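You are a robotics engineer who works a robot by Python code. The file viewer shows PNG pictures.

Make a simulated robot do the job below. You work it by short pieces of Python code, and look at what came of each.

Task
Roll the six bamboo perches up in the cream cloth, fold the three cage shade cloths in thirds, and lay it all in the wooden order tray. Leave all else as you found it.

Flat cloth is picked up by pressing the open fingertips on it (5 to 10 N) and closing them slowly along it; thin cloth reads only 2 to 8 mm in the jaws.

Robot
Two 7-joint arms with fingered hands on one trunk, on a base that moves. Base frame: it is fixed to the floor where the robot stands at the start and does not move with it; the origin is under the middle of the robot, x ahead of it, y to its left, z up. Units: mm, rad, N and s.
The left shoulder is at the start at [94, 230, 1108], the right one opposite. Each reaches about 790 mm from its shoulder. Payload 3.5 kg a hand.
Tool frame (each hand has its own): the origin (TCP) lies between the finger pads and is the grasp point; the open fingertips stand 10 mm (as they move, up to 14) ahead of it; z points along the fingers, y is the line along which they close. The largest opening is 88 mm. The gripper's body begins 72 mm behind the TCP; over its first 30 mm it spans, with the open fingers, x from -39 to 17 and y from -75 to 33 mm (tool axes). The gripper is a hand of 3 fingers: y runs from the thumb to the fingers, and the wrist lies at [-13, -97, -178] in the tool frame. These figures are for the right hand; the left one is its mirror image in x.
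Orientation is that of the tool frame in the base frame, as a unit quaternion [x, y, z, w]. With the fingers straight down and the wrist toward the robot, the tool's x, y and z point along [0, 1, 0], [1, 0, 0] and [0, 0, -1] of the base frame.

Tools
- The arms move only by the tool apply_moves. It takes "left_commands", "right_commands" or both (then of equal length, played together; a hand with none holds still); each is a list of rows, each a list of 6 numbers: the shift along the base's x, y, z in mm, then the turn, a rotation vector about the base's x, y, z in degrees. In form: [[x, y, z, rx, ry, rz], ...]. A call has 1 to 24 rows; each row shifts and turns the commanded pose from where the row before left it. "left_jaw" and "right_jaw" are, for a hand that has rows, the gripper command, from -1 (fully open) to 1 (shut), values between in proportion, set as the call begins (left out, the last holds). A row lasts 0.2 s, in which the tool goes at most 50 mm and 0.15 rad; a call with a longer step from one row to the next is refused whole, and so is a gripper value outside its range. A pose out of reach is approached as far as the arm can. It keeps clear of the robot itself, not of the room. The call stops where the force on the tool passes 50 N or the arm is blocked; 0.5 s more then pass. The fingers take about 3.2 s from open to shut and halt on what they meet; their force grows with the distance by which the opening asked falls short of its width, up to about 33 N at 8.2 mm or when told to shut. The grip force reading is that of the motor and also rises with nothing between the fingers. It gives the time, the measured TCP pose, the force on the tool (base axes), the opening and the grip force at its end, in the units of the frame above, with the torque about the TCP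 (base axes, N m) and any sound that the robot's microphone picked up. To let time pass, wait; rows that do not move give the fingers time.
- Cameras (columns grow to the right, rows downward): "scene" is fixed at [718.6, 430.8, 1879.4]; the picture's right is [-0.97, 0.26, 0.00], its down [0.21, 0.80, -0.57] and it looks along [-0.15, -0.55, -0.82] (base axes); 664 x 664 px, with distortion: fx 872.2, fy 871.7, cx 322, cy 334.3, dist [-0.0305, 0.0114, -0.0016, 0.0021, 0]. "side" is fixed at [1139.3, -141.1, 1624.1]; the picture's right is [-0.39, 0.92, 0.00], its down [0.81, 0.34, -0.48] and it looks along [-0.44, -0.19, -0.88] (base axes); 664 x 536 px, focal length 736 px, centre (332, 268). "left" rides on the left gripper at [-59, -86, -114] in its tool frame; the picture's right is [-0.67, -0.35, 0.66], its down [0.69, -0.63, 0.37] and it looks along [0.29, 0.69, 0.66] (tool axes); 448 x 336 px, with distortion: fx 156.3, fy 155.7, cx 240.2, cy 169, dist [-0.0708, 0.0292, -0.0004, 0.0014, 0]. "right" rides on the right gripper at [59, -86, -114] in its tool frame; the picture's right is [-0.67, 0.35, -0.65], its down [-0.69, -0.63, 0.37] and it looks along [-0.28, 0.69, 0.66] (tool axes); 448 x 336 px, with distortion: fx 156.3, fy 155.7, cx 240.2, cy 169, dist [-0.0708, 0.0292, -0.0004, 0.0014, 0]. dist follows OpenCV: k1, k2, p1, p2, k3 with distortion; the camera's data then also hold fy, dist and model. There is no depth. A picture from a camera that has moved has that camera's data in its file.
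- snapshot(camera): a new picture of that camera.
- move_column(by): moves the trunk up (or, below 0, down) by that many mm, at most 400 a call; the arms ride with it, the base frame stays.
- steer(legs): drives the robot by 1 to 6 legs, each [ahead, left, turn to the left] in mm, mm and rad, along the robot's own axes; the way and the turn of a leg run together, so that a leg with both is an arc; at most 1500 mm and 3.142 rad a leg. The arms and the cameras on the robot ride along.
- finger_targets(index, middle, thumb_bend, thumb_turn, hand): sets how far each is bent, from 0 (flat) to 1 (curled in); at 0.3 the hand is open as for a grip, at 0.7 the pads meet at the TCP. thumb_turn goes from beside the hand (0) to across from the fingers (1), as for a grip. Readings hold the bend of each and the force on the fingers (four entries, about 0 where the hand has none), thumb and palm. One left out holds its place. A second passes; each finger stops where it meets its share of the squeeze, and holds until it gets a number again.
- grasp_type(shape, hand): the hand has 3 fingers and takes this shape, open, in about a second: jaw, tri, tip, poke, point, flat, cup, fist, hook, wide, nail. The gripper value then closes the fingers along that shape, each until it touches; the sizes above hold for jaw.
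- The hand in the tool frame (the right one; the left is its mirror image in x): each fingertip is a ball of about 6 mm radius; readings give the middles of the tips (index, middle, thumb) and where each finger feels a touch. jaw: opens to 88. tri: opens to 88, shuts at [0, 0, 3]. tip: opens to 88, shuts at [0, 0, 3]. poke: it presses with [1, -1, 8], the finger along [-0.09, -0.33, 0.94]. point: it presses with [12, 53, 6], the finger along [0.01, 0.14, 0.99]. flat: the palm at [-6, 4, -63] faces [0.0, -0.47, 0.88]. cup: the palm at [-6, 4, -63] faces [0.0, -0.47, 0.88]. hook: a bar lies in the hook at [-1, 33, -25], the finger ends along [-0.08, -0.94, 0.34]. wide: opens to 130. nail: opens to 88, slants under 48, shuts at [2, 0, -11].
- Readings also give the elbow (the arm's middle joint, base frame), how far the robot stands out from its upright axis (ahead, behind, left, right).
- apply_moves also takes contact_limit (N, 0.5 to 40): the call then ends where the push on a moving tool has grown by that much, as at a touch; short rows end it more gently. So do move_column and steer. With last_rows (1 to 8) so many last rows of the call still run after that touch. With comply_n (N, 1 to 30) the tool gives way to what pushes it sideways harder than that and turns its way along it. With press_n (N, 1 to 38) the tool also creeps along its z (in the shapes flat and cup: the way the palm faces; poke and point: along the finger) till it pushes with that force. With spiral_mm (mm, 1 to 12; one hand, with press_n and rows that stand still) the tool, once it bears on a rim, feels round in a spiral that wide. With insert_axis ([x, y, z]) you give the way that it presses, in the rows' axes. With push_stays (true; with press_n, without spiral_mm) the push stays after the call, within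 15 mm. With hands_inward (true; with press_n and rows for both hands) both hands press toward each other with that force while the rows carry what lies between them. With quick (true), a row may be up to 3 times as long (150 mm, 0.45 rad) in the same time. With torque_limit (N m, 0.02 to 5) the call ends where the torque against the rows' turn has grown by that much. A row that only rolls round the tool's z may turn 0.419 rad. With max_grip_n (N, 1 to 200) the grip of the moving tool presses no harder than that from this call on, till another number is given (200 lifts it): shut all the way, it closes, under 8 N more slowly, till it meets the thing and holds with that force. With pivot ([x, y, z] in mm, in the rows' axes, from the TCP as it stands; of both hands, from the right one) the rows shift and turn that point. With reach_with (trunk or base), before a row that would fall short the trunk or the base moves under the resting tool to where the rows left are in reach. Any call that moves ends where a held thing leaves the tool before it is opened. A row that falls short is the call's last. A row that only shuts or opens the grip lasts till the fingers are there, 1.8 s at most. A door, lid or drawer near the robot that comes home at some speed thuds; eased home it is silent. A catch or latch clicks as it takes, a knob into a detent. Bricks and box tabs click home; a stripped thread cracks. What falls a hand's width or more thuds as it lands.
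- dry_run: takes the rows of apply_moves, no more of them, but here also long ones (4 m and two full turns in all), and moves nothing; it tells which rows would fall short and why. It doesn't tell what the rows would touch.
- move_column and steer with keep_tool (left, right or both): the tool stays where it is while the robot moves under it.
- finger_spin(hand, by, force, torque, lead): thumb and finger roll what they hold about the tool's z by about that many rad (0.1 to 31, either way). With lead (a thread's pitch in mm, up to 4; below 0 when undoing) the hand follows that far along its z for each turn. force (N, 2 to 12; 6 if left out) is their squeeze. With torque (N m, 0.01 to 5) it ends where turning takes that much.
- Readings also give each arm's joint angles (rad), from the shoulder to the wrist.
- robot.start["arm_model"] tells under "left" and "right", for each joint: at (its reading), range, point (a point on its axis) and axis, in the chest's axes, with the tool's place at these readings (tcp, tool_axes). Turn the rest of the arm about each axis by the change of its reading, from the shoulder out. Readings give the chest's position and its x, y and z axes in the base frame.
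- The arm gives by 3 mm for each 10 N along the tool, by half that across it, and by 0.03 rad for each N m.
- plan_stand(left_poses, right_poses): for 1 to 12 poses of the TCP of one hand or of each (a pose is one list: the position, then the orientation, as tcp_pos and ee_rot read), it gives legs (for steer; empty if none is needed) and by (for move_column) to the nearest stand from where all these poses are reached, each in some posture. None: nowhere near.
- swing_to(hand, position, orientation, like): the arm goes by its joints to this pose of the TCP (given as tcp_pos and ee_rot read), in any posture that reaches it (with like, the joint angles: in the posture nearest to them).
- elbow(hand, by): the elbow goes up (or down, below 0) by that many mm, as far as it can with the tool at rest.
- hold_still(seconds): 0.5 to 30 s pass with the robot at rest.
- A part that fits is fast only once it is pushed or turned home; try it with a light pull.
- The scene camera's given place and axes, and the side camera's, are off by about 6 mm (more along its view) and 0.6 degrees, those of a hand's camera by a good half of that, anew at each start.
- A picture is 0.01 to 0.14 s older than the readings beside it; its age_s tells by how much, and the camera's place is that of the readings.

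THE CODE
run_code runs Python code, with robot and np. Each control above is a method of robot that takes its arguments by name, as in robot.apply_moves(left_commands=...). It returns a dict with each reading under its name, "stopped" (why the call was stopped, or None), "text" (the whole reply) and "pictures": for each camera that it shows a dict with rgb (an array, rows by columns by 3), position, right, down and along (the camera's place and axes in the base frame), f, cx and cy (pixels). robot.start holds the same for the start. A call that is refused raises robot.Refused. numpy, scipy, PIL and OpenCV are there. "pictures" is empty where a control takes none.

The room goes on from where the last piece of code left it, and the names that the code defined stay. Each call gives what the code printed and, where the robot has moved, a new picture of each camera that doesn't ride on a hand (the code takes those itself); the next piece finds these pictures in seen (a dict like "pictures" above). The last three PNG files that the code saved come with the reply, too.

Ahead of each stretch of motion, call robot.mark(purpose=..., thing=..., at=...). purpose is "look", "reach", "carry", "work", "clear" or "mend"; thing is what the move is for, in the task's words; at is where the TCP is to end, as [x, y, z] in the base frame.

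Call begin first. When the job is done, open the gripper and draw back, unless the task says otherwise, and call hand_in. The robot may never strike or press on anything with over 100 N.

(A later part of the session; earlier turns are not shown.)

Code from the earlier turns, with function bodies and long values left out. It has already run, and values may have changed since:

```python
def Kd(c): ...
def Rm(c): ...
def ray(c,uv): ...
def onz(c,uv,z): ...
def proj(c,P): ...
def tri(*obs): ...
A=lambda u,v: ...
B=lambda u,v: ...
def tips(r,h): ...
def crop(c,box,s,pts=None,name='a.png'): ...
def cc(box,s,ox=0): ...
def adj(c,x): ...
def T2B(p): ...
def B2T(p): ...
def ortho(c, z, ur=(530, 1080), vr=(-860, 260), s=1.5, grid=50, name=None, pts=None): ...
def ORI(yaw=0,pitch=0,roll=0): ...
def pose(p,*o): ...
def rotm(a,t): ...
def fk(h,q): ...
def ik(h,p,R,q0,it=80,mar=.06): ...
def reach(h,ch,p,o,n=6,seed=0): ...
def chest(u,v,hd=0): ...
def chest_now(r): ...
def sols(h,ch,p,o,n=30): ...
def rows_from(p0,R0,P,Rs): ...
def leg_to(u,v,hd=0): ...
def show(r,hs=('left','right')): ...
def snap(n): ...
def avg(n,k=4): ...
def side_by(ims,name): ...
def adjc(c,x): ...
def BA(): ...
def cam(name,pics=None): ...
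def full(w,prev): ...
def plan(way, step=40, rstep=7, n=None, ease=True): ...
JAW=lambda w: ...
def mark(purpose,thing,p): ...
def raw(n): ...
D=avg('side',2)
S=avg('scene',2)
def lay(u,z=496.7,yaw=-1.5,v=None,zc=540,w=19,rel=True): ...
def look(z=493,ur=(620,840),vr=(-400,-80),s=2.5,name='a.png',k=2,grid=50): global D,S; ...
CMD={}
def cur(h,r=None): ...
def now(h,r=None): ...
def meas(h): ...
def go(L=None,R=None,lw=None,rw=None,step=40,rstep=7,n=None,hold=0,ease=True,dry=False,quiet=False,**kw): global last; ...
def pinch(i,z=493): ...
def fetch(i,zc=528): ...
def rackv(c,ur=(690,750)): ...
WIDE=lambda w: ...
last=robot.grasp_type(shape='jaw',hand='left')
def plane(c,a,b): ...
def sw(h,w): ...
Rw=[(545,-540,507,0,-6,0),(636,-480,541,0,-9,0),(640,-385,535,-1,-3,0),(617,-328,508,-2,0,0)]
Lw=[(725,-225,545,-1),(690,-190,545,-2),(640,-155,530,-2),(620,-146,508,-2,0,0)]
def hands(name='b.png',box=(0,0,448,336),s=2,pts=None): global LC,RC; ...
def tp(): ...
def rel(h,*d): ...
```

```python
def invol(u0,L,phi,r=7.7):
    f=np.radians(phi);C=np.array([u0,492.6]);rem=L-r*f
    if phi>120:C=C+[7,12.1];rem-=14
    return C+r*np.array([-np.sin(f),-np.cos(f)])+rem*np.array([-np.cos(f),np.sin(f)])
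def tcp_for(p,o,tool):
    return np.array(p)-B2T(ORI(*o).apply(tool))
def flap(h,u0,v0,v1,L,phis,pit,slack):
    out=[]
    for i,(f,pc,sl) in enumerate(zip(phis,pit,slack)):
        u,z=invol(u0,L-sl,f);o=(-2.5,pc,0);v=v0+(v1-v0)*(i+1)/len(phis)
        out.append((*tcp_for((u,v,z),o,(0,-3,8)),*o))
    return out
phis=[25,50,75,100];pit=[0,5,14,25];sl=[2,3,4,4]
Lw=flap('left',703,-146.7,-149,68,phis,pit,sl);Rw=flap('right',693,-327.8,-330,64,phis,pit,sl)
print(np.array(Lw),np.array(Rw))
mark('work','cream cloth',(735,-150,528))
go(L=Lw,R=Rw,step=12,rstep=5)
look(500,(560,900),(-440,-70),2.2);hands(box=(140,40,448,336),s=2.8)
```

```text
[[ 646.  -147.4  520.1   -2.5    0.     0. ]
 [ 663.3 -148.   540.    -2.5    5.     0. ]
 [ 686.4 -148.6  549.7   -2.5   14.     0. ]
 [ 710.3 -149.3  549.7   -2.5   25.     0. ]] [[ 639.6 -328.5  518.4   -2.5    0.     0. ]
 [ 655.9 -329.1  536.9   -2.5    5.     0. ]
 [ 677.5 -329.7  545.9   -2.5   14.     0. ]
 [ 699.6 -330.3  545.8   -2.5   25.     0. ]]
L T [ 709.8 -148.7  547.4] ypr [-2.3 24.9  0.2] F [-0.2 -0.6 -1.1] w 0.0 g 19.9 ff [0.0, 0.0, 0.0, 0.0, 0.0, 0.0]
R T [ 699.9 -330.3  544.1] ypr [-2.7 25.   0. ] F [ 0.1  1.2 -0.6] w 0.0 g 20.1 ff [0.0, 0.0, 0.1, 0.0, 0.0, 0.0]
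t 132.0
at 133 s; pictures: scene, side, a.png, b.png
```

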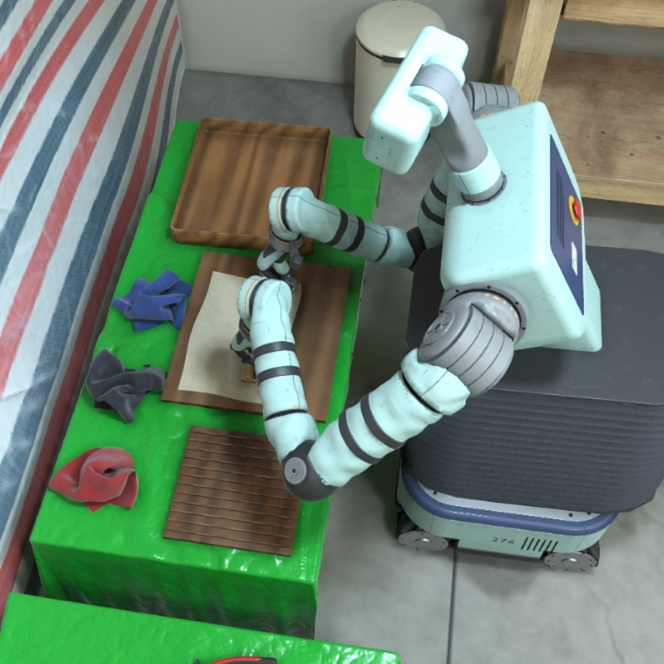

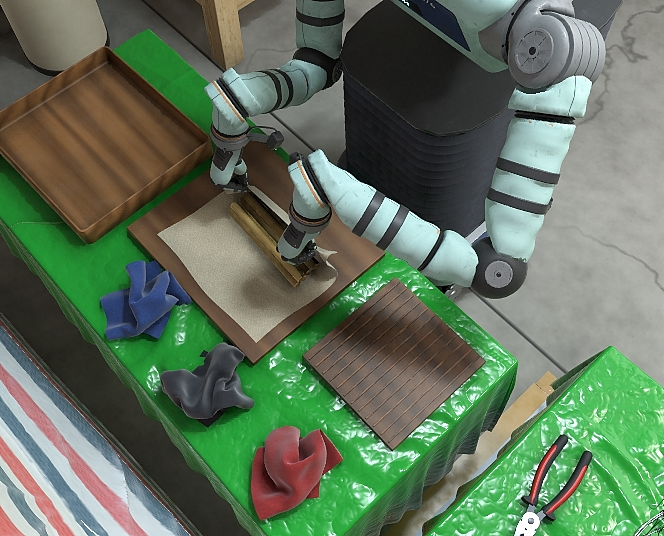

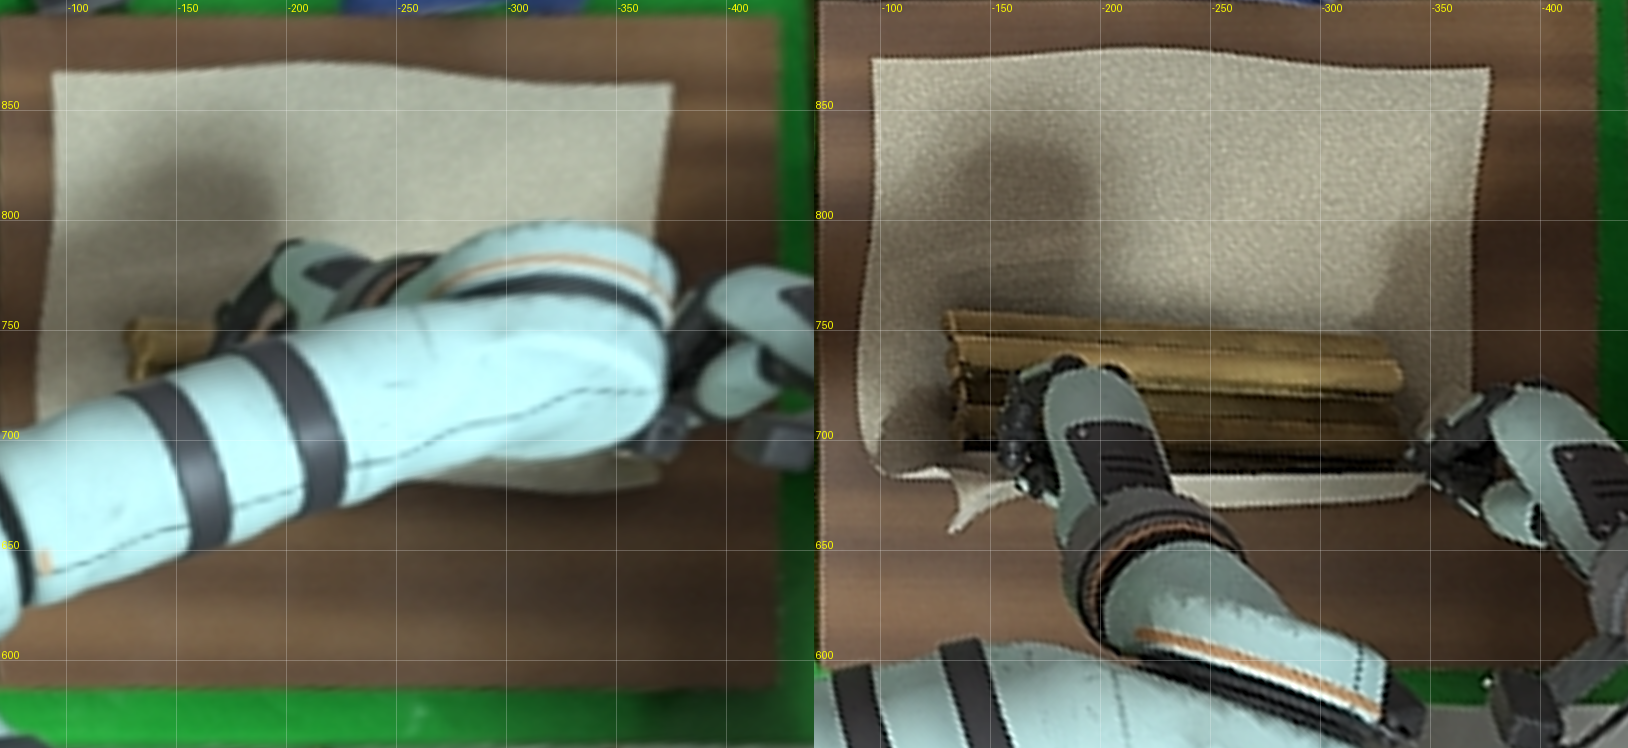

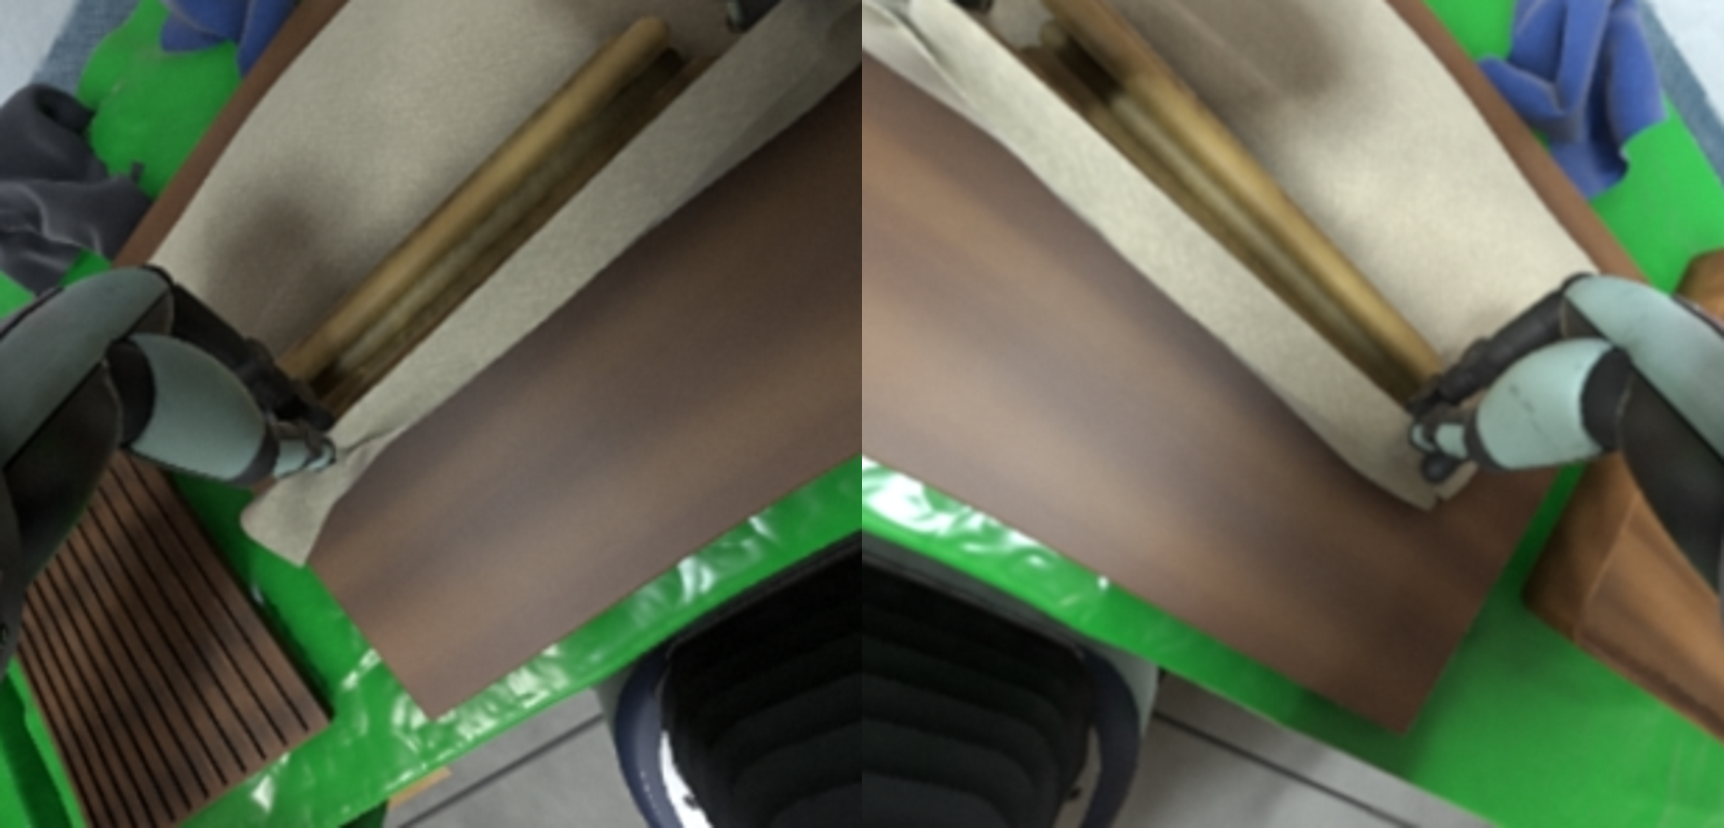

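```python
for h in('left','right'):CMD[h][2]-=2
phis=[120,140,160];pit=[37,49,60];sl=[3,1,-1]
Lw=flap('left',703,-149,-150,68,phis,pit,sl);Rw=flap('right',693,-330,-332,64,phis,pit,sl)
print(np.array(Lw),np.array(Rw))
go(L=Lw,R=Rw,step=10,rstep=5)
look(510,(600,900),(-440,-70),2.2);hands(box=(140,0,448,336),s=2.8)
```

```text
[[ 728.  -149.6  543.4   -2.5   37.     0. ]
 [ 739.2 -150.   535.6   -2.5   49.     0. ]
 [ 747.3 -150.4  524.8   -2.5   60.     0. ]] [[ 716.  -331.   539.9   -2.5   37.     0. ]
 [ 726.2 -331.7  533.    -2.5   49.     0. ]
 [ 733.5 -332.4  523.4   -2.5   60.     0. ]]
L T [ 746.7 -150.1  523.8] ypr [-2.5 60.  -0. ] F [-0.  -1.   0.3] w 0.0 g 19.9 ff [0.0, 0.0, 0.0, 0.0, 0.0, 0.0]
R T [ 734.  -332.   523.7] ypr [-2.9 60.5 -0.3] F [-1.2  0.5  1.2] w 0.0 g 19.9 ff [0.7, 0.1, 0.0, 0.0, 0.1, 0.0]
t 136.8
at 137 s; pictures: scene, side, a.png, b.png
```

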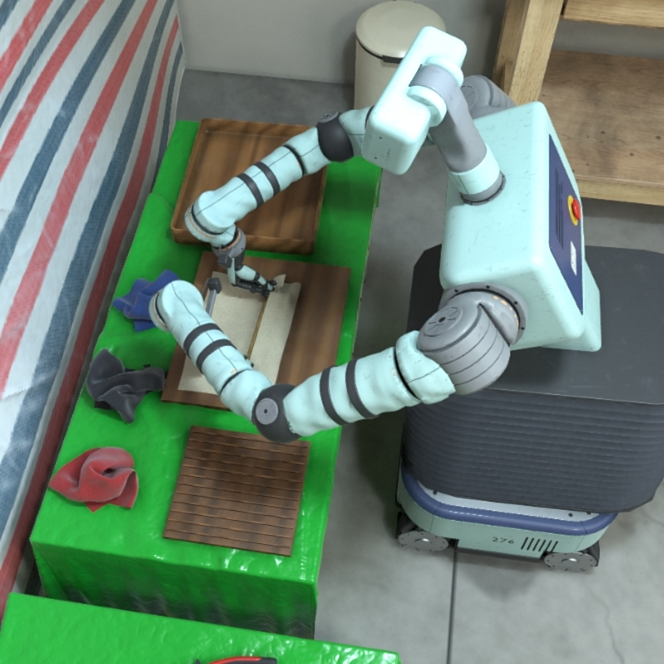

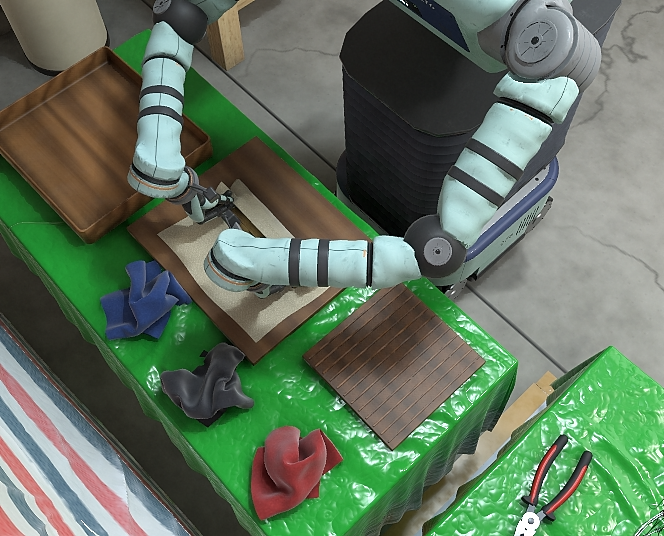

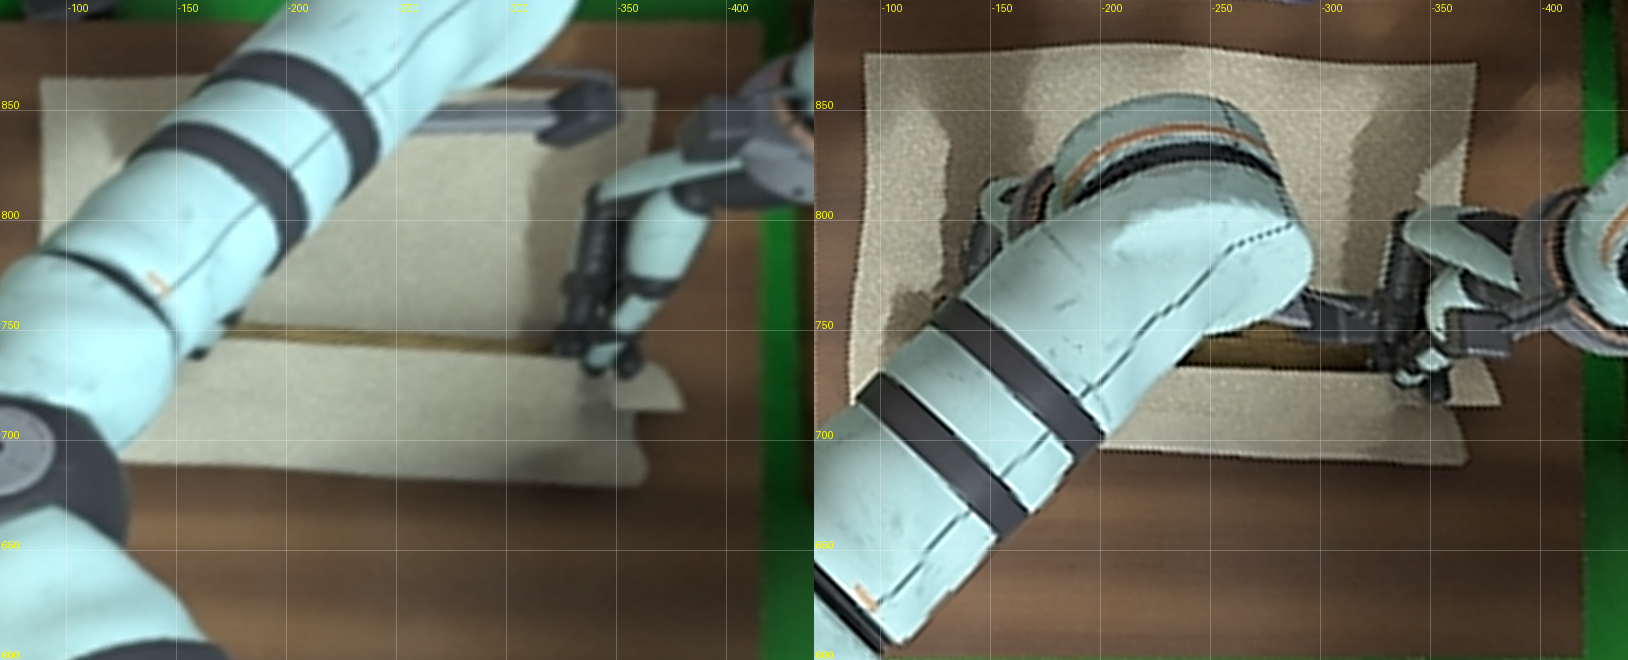

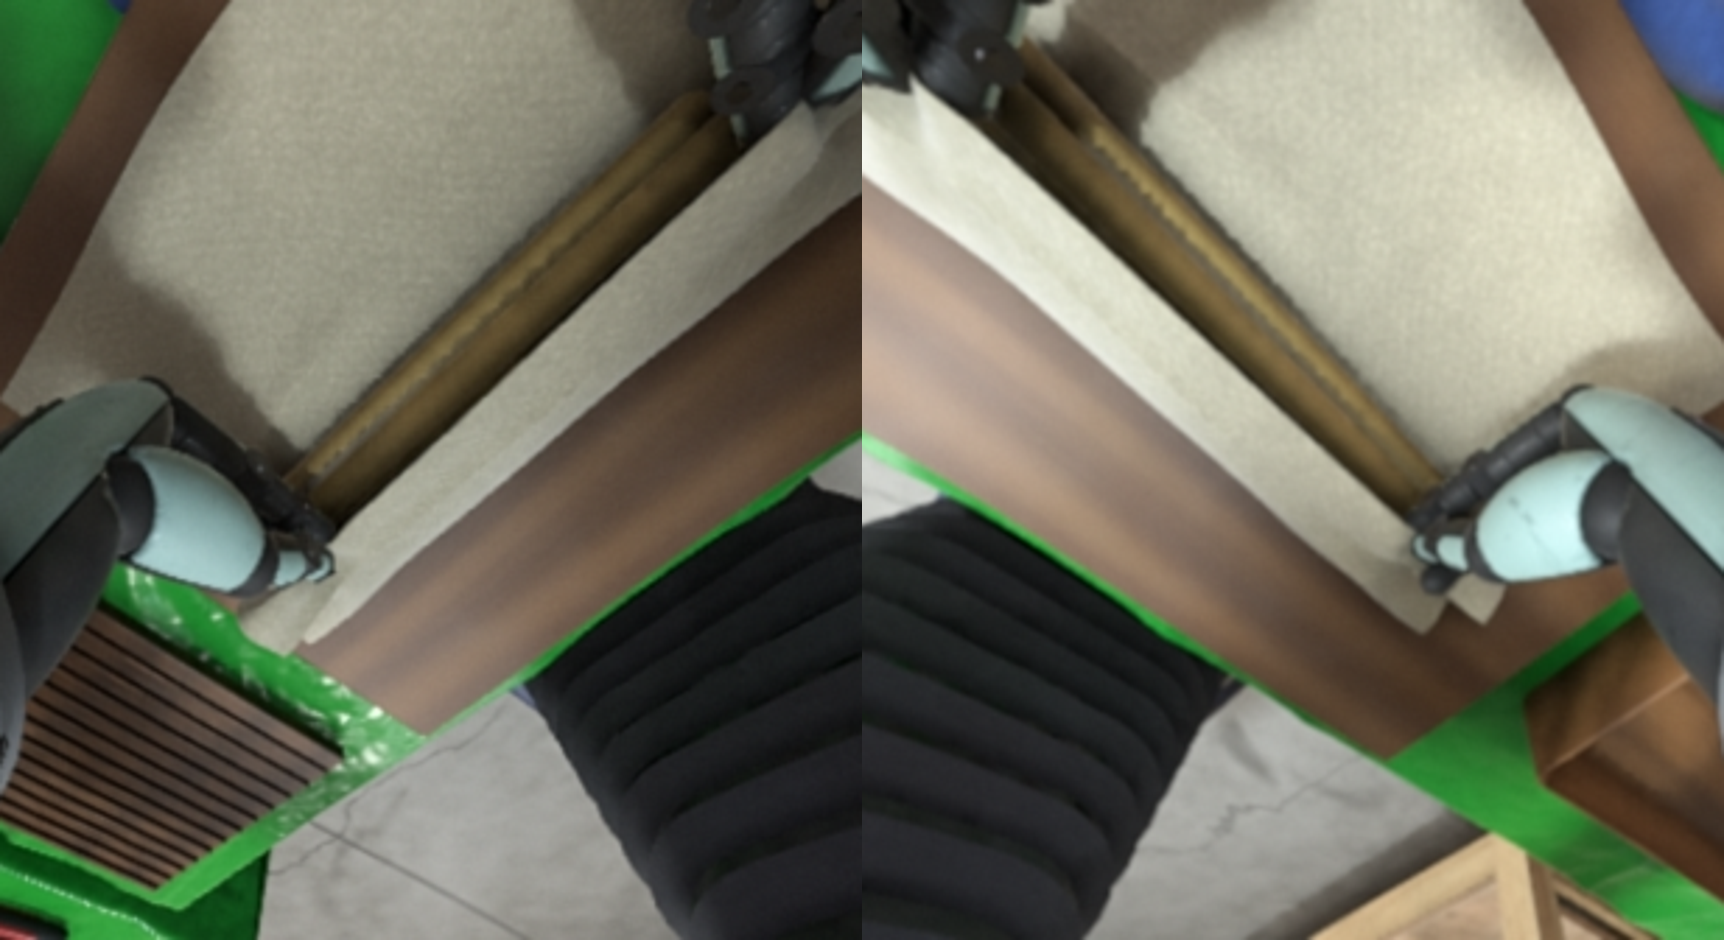

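```python
mark('clear','cream cloth',(775,-150,550))
go(L=[rel('left',3,0,9)],R=[rel('right',3,0,9)],lw=20,rw=20,n=4,ease=False)
look(510,(600,900),(-440,-70),2.2);hands(box=(140,0,448,336),s=2.8)
```

```text
L T [ 750.  -149.5  532.6] ypr [-2.4 59.8  0. ] F [-0.8  0.8 -0.6] w 21.3 g 0.1 ff [0.0, 0.1, 0.0, 0.0, 0.1, 0.0]
R T [ 737.2 -332.9  532.1] ypr [-2.9 60.4 -0.4] F [ 0.3 -1.9 -0.7] w 18.8 g 0.1 ff [0.0, 0.0, 0.0, 0.1, 0.1, 0.1]
t 138.1
at 138 s; pictures: scene, side, a.png, b.png
```

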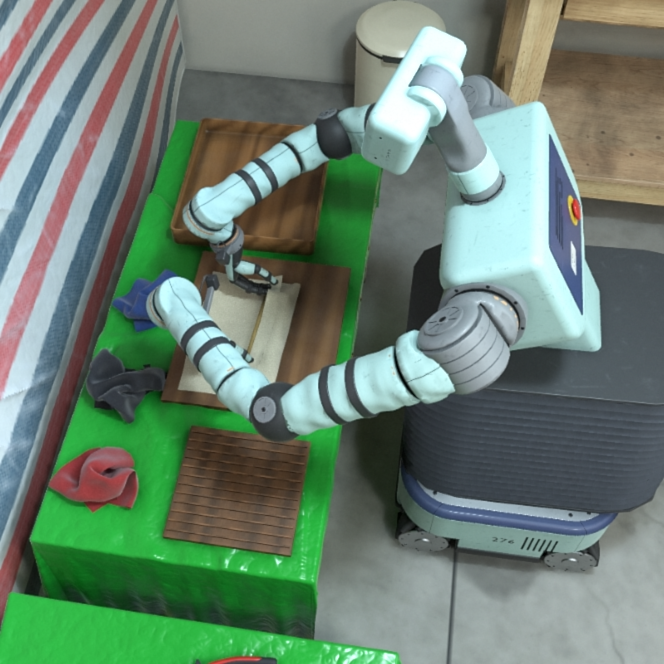

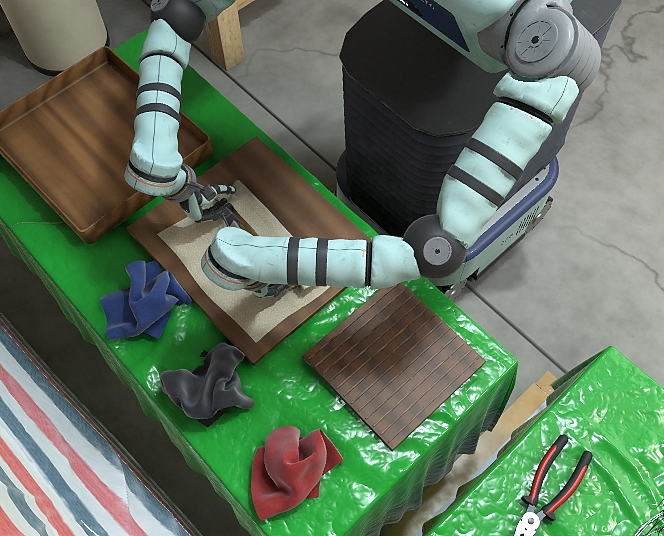

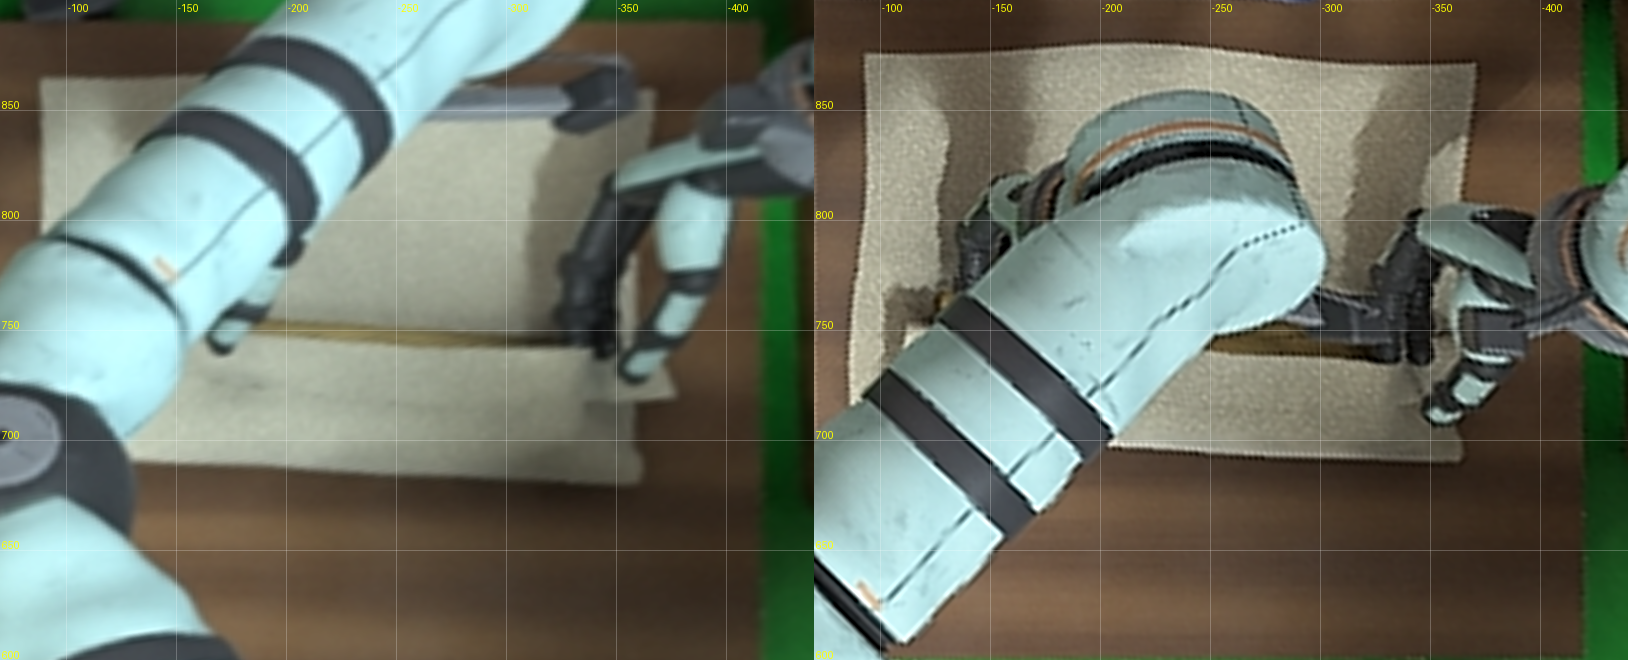

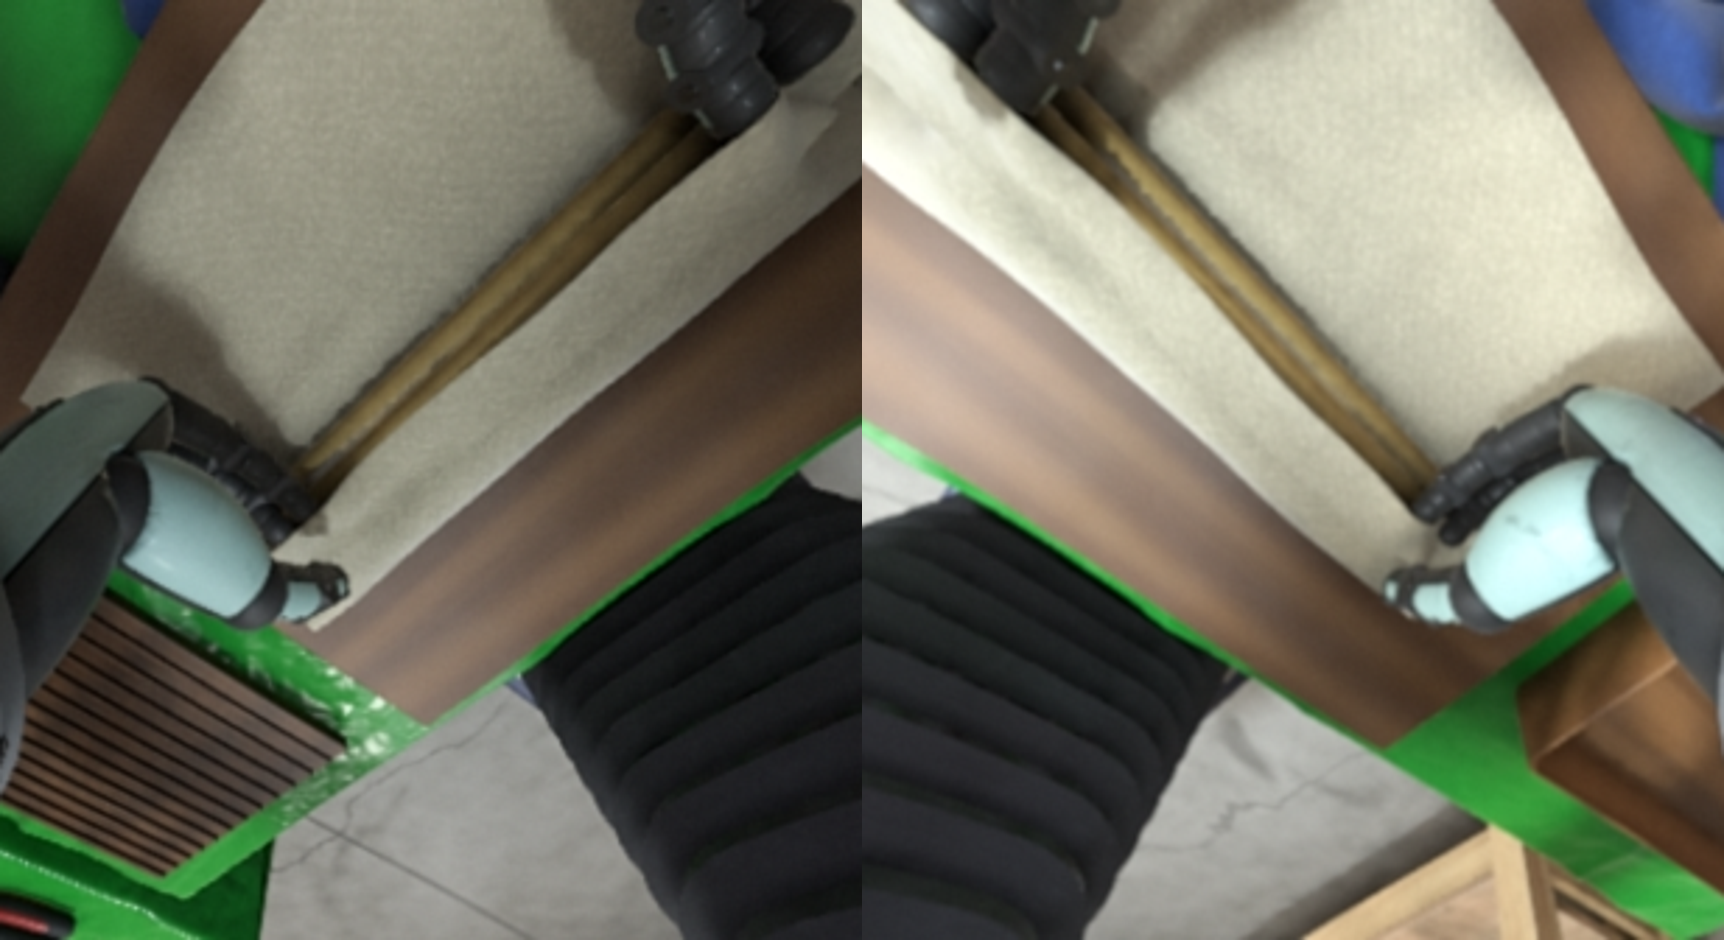

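```python
def thumb(u,v,z,pit,w=30,yaw=-2.5):
    o=(yaw,pit,0);return (*tcp_for((u,v,z),o,(0,-(w/2+6.3),2.7)),*o)
mark('work','cream cloth',(790,-160,510))
Lw=[(752,-156,546,-2.5,42,0),thumb(724,-165,529,8)];Rw=[(741,-326,546,-2.5,42,0),thumb(715.5,-310,529,8)]
go(L=Lw,R=Rw,lw=30,rw=30,step=14,rstep=6);tp()
look(513,(640,820),(-400,-80),2.6,grid=25,k=3);hands(box=(140,0,448,336),s=2.8)
side_by([crop(S,(220,260,320,400),6,None,None),crop(D,(205,170,345,310),6,None,None)],'c.png')
```

```text
L T [ 744.9 -165.6  528.3] ypr [-2.7  7.9 -0.5] F [0.2 2.4 0.4] w 30.5 g 0.2 ff [0.0, 0.0, 0.0, 0.1, 0.0, 0.1]
R T [ 737.2 -311.4  529.1] ypr [-2.3  8.2  0.4] F [-0.1 -1.7  3. ] w 27.7 g 0.0 ff [0.1, 0.0, 0.1, 0.1, 0.1, 0.1]
t 140.8
l [[-5.6, 20.9, 3.3], [7.9, 20.5, 3.0], [-0.2, -22.3, 2.4]] None None
r [[4.5, 21.4, 4.0], [-8.5, 20.9, 3.5], [0.2, -22.2, 2.9]] None None
at 141 s; pictures: scene, side, a.png, b.png, c.png
```

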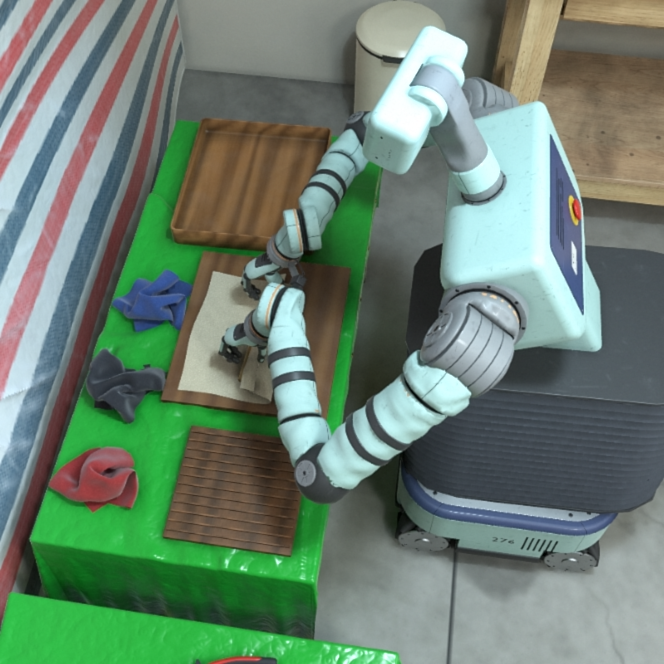

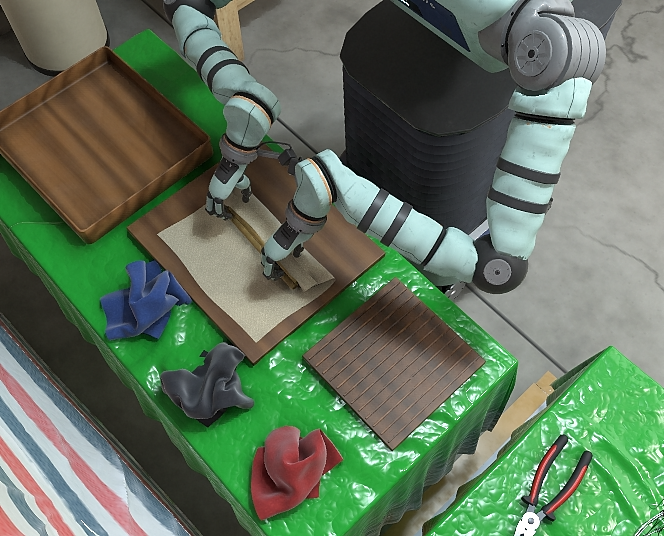

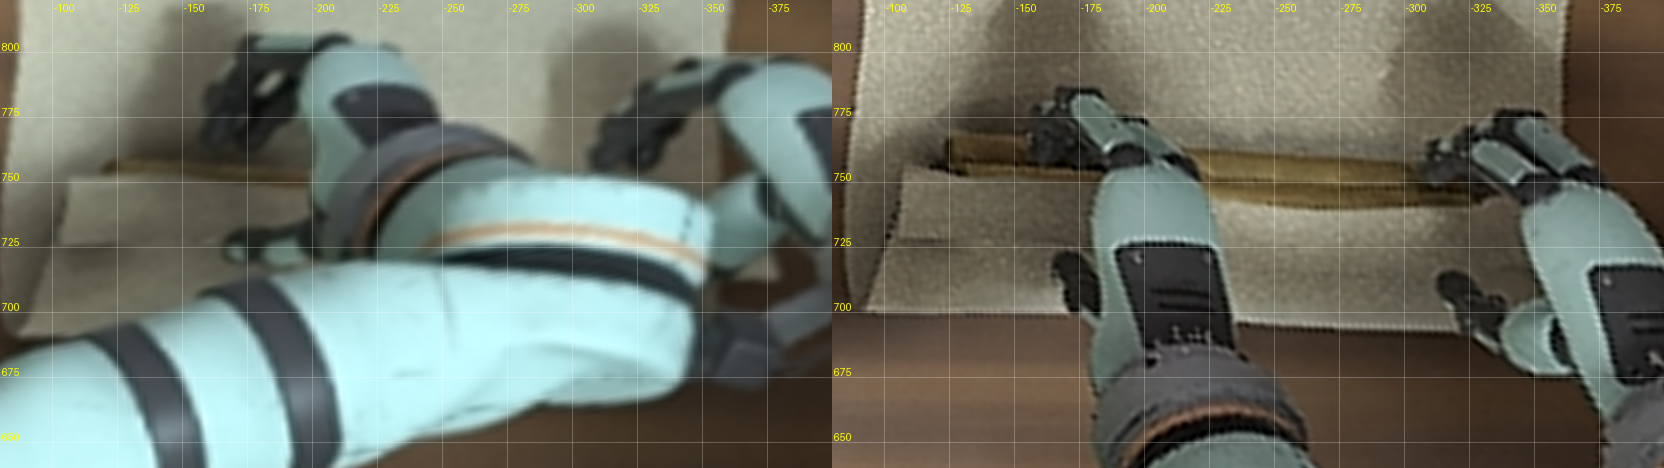

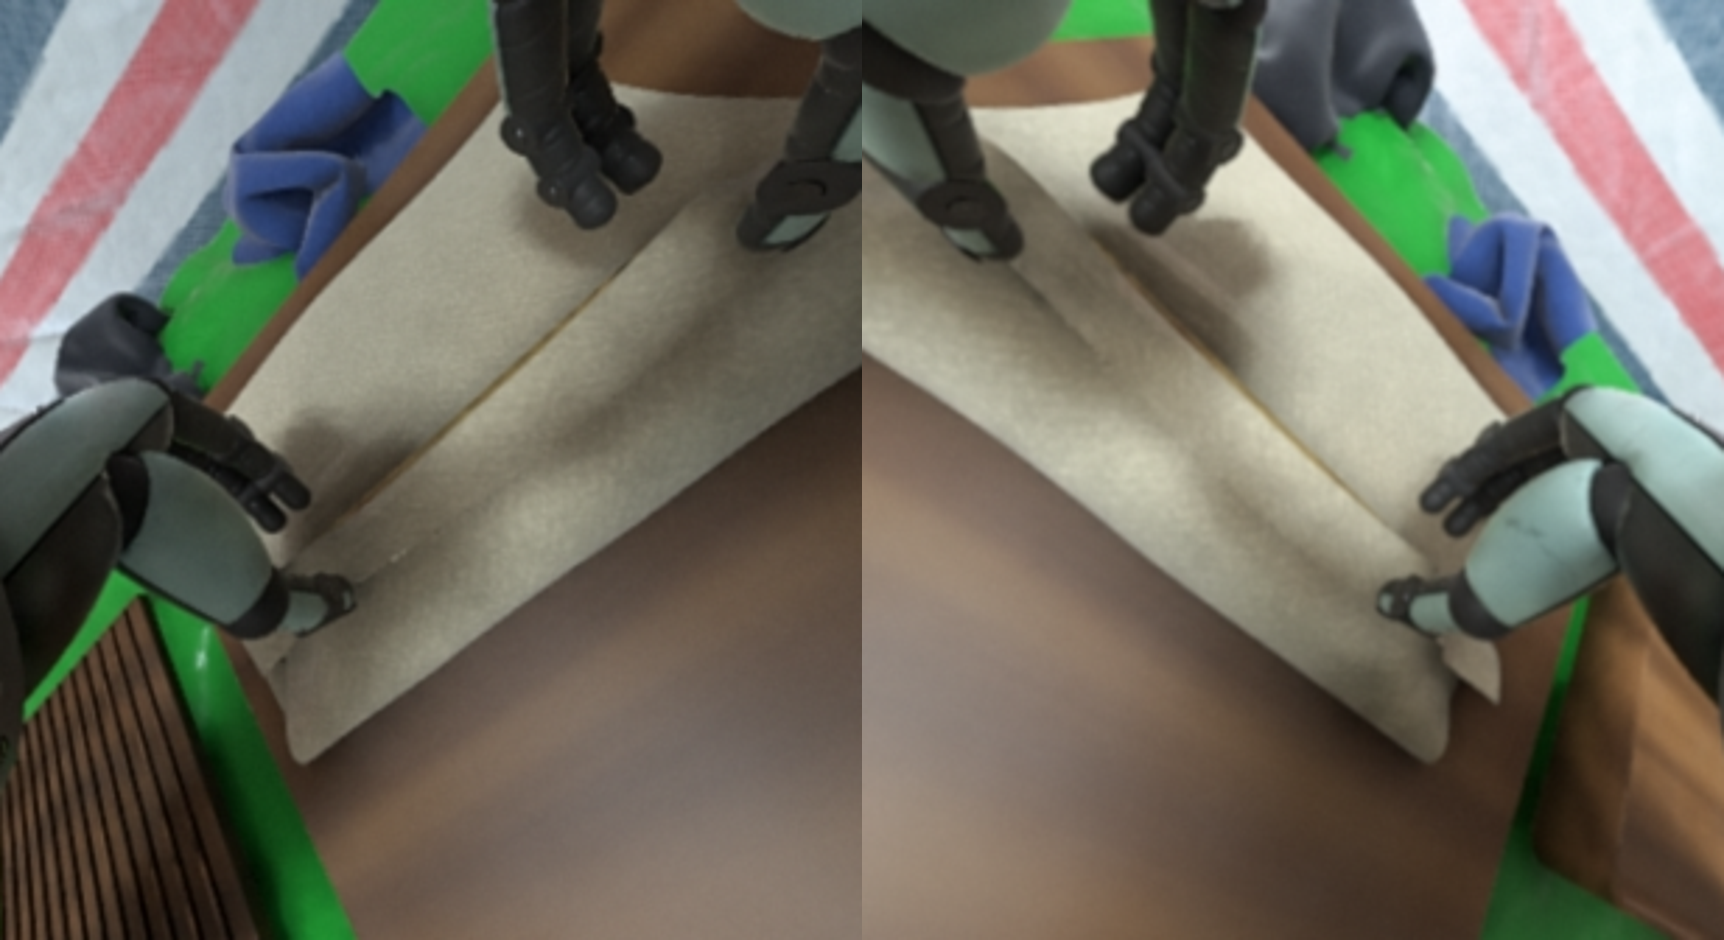

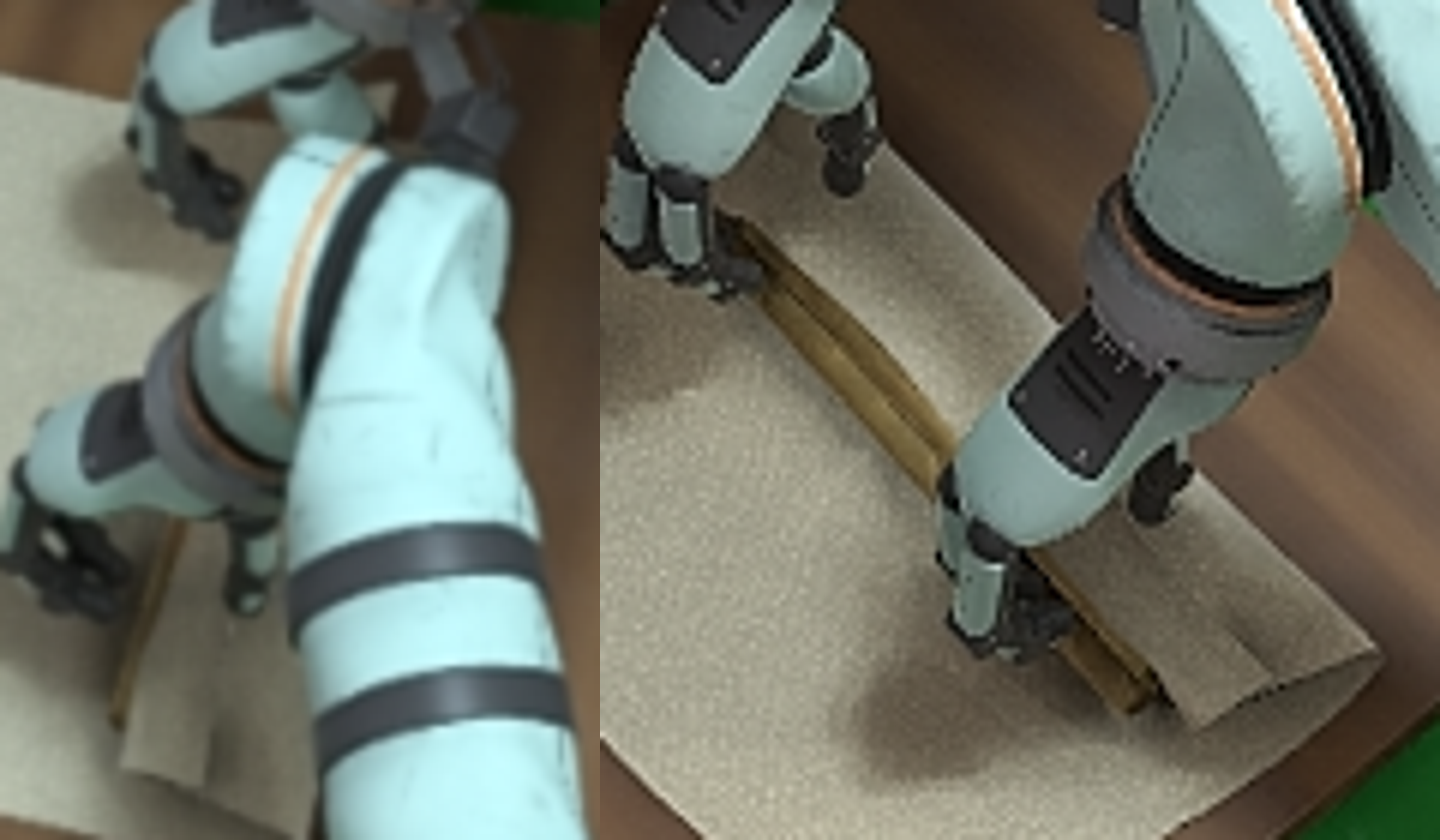

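```python
LC=avg('left',3);RC=avg('right',3)
side_by([crop(LC,(205,185,285,285),9,None,None),crop(RC,(195,185,275,285),9,None,None)],'a.png')
side_by([crop(LC,(330,0,448,110),6,None,None),crop(RC,(30,0,150,110),6,None,None)],'b.png')
fs=cc((220,260),6);fd=cc((205,170),6,600);fl=cc((140,0),2.8);fr=cc((32,0),2.8,862)
for nme,o in {'Lfold':[(S,fs(122,765)),(D,fd(1197,728))],'Lhem':[(S,fs(203,786)),(D,fd(1274,682))],'Lcrease':[(D,fd(1381,657)),(LC,fl(302,764))],'Rcorner':[(S,fs(395,82)),(RC,fr(1498,705))]}.items():
    p,e=tri(*o);print(nme,B2T(p),e)
```

```text
Lfold [ 752.8 -111.8  505.2] [0.36700691196759466, 0.3670069119677517]
Lhem [ 726.8 -107.9  505.4] [0.47115690505403224, 0.4711569050539309]
Lcrease [694.6 -97.6 492.1] [0.24819924865192555, 0.2481992486518618]
Rcorner [ 713.6 -381.4  510.7] [0.35188654422907867, 0.3518865442289381]
at 141 s; pictures: a.png, b.png
```

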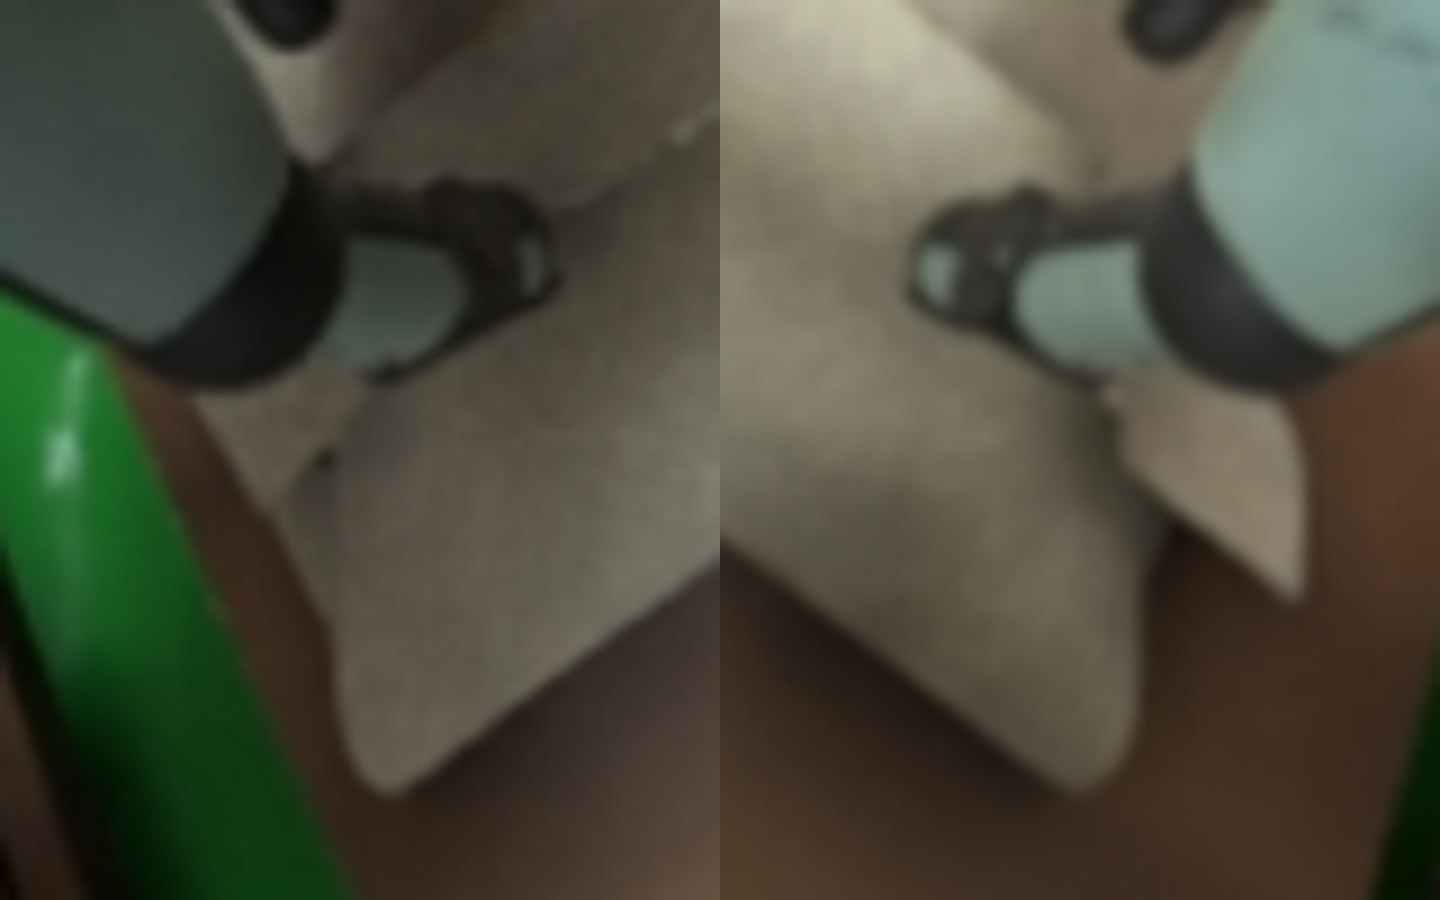

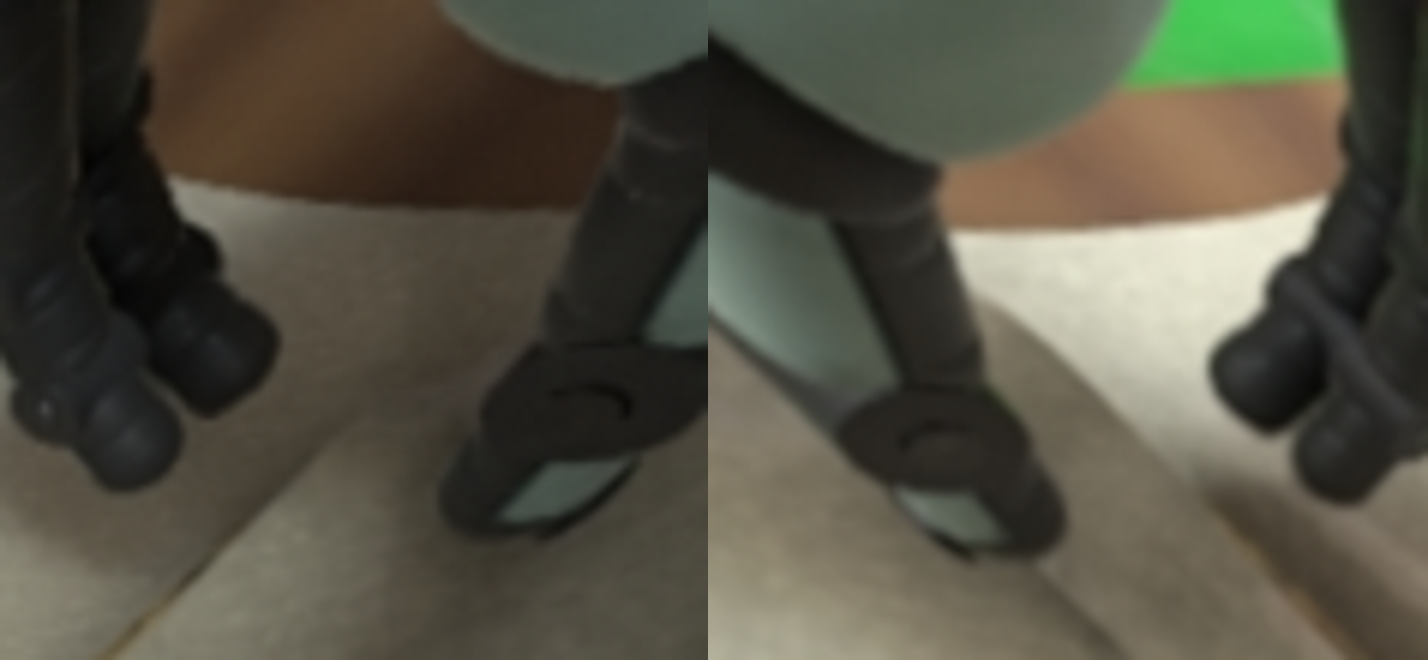

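```python
def both(pts,w=30):
    return [thumb(738+a,-165,z,p,w) for a,z,p in pts],[thumb(729.5+a,-310,z,p,w) for a,z,p in pts]
Lw,Rw=both([(-12,522,8),(-7,519.3,7),(0,520,6),(7,518.3,5)])
go(L=Lw,R=Rw,step=4,hold=2);tp()
look(513,(640,820),(-400,-80),2.6,grid=25,k=3);hands(box=(140,0,448,336),s=2.8)
```

```text
L T [ 766.2 -165.3  518.2] ypr [-2.8  5.  -0.4] F [-0.1  3.3 -0.6] w 30.5 g 0.0 ff [0.1, 0.0, 0.1, 0.0, 0.0, 0.1]
R T [ 757.7 -311.4  518.4] ypr [-2.3  5.3  0.2] F [-1.5 -2.9  1.2] w 27.7 g 0.1 ff [0.0, 0.0, 0.0, 0.0, 0.1, 0.0]
t 142.8
l [[-5.6, 20.9, 3.3], [7.9, 20.5, 3.0], [-0.2, -22.3, 2.4]] None [1.02, 3.04, -0.51]
r [[4.5, 21.4, 4.0], [-8.5, 20.9, 3.5], [0.2, -22.2, 2.9]] None [-2.52, -2.59, 1.08]
at 143 s; pictures: scene, side, a.png, b.png
```

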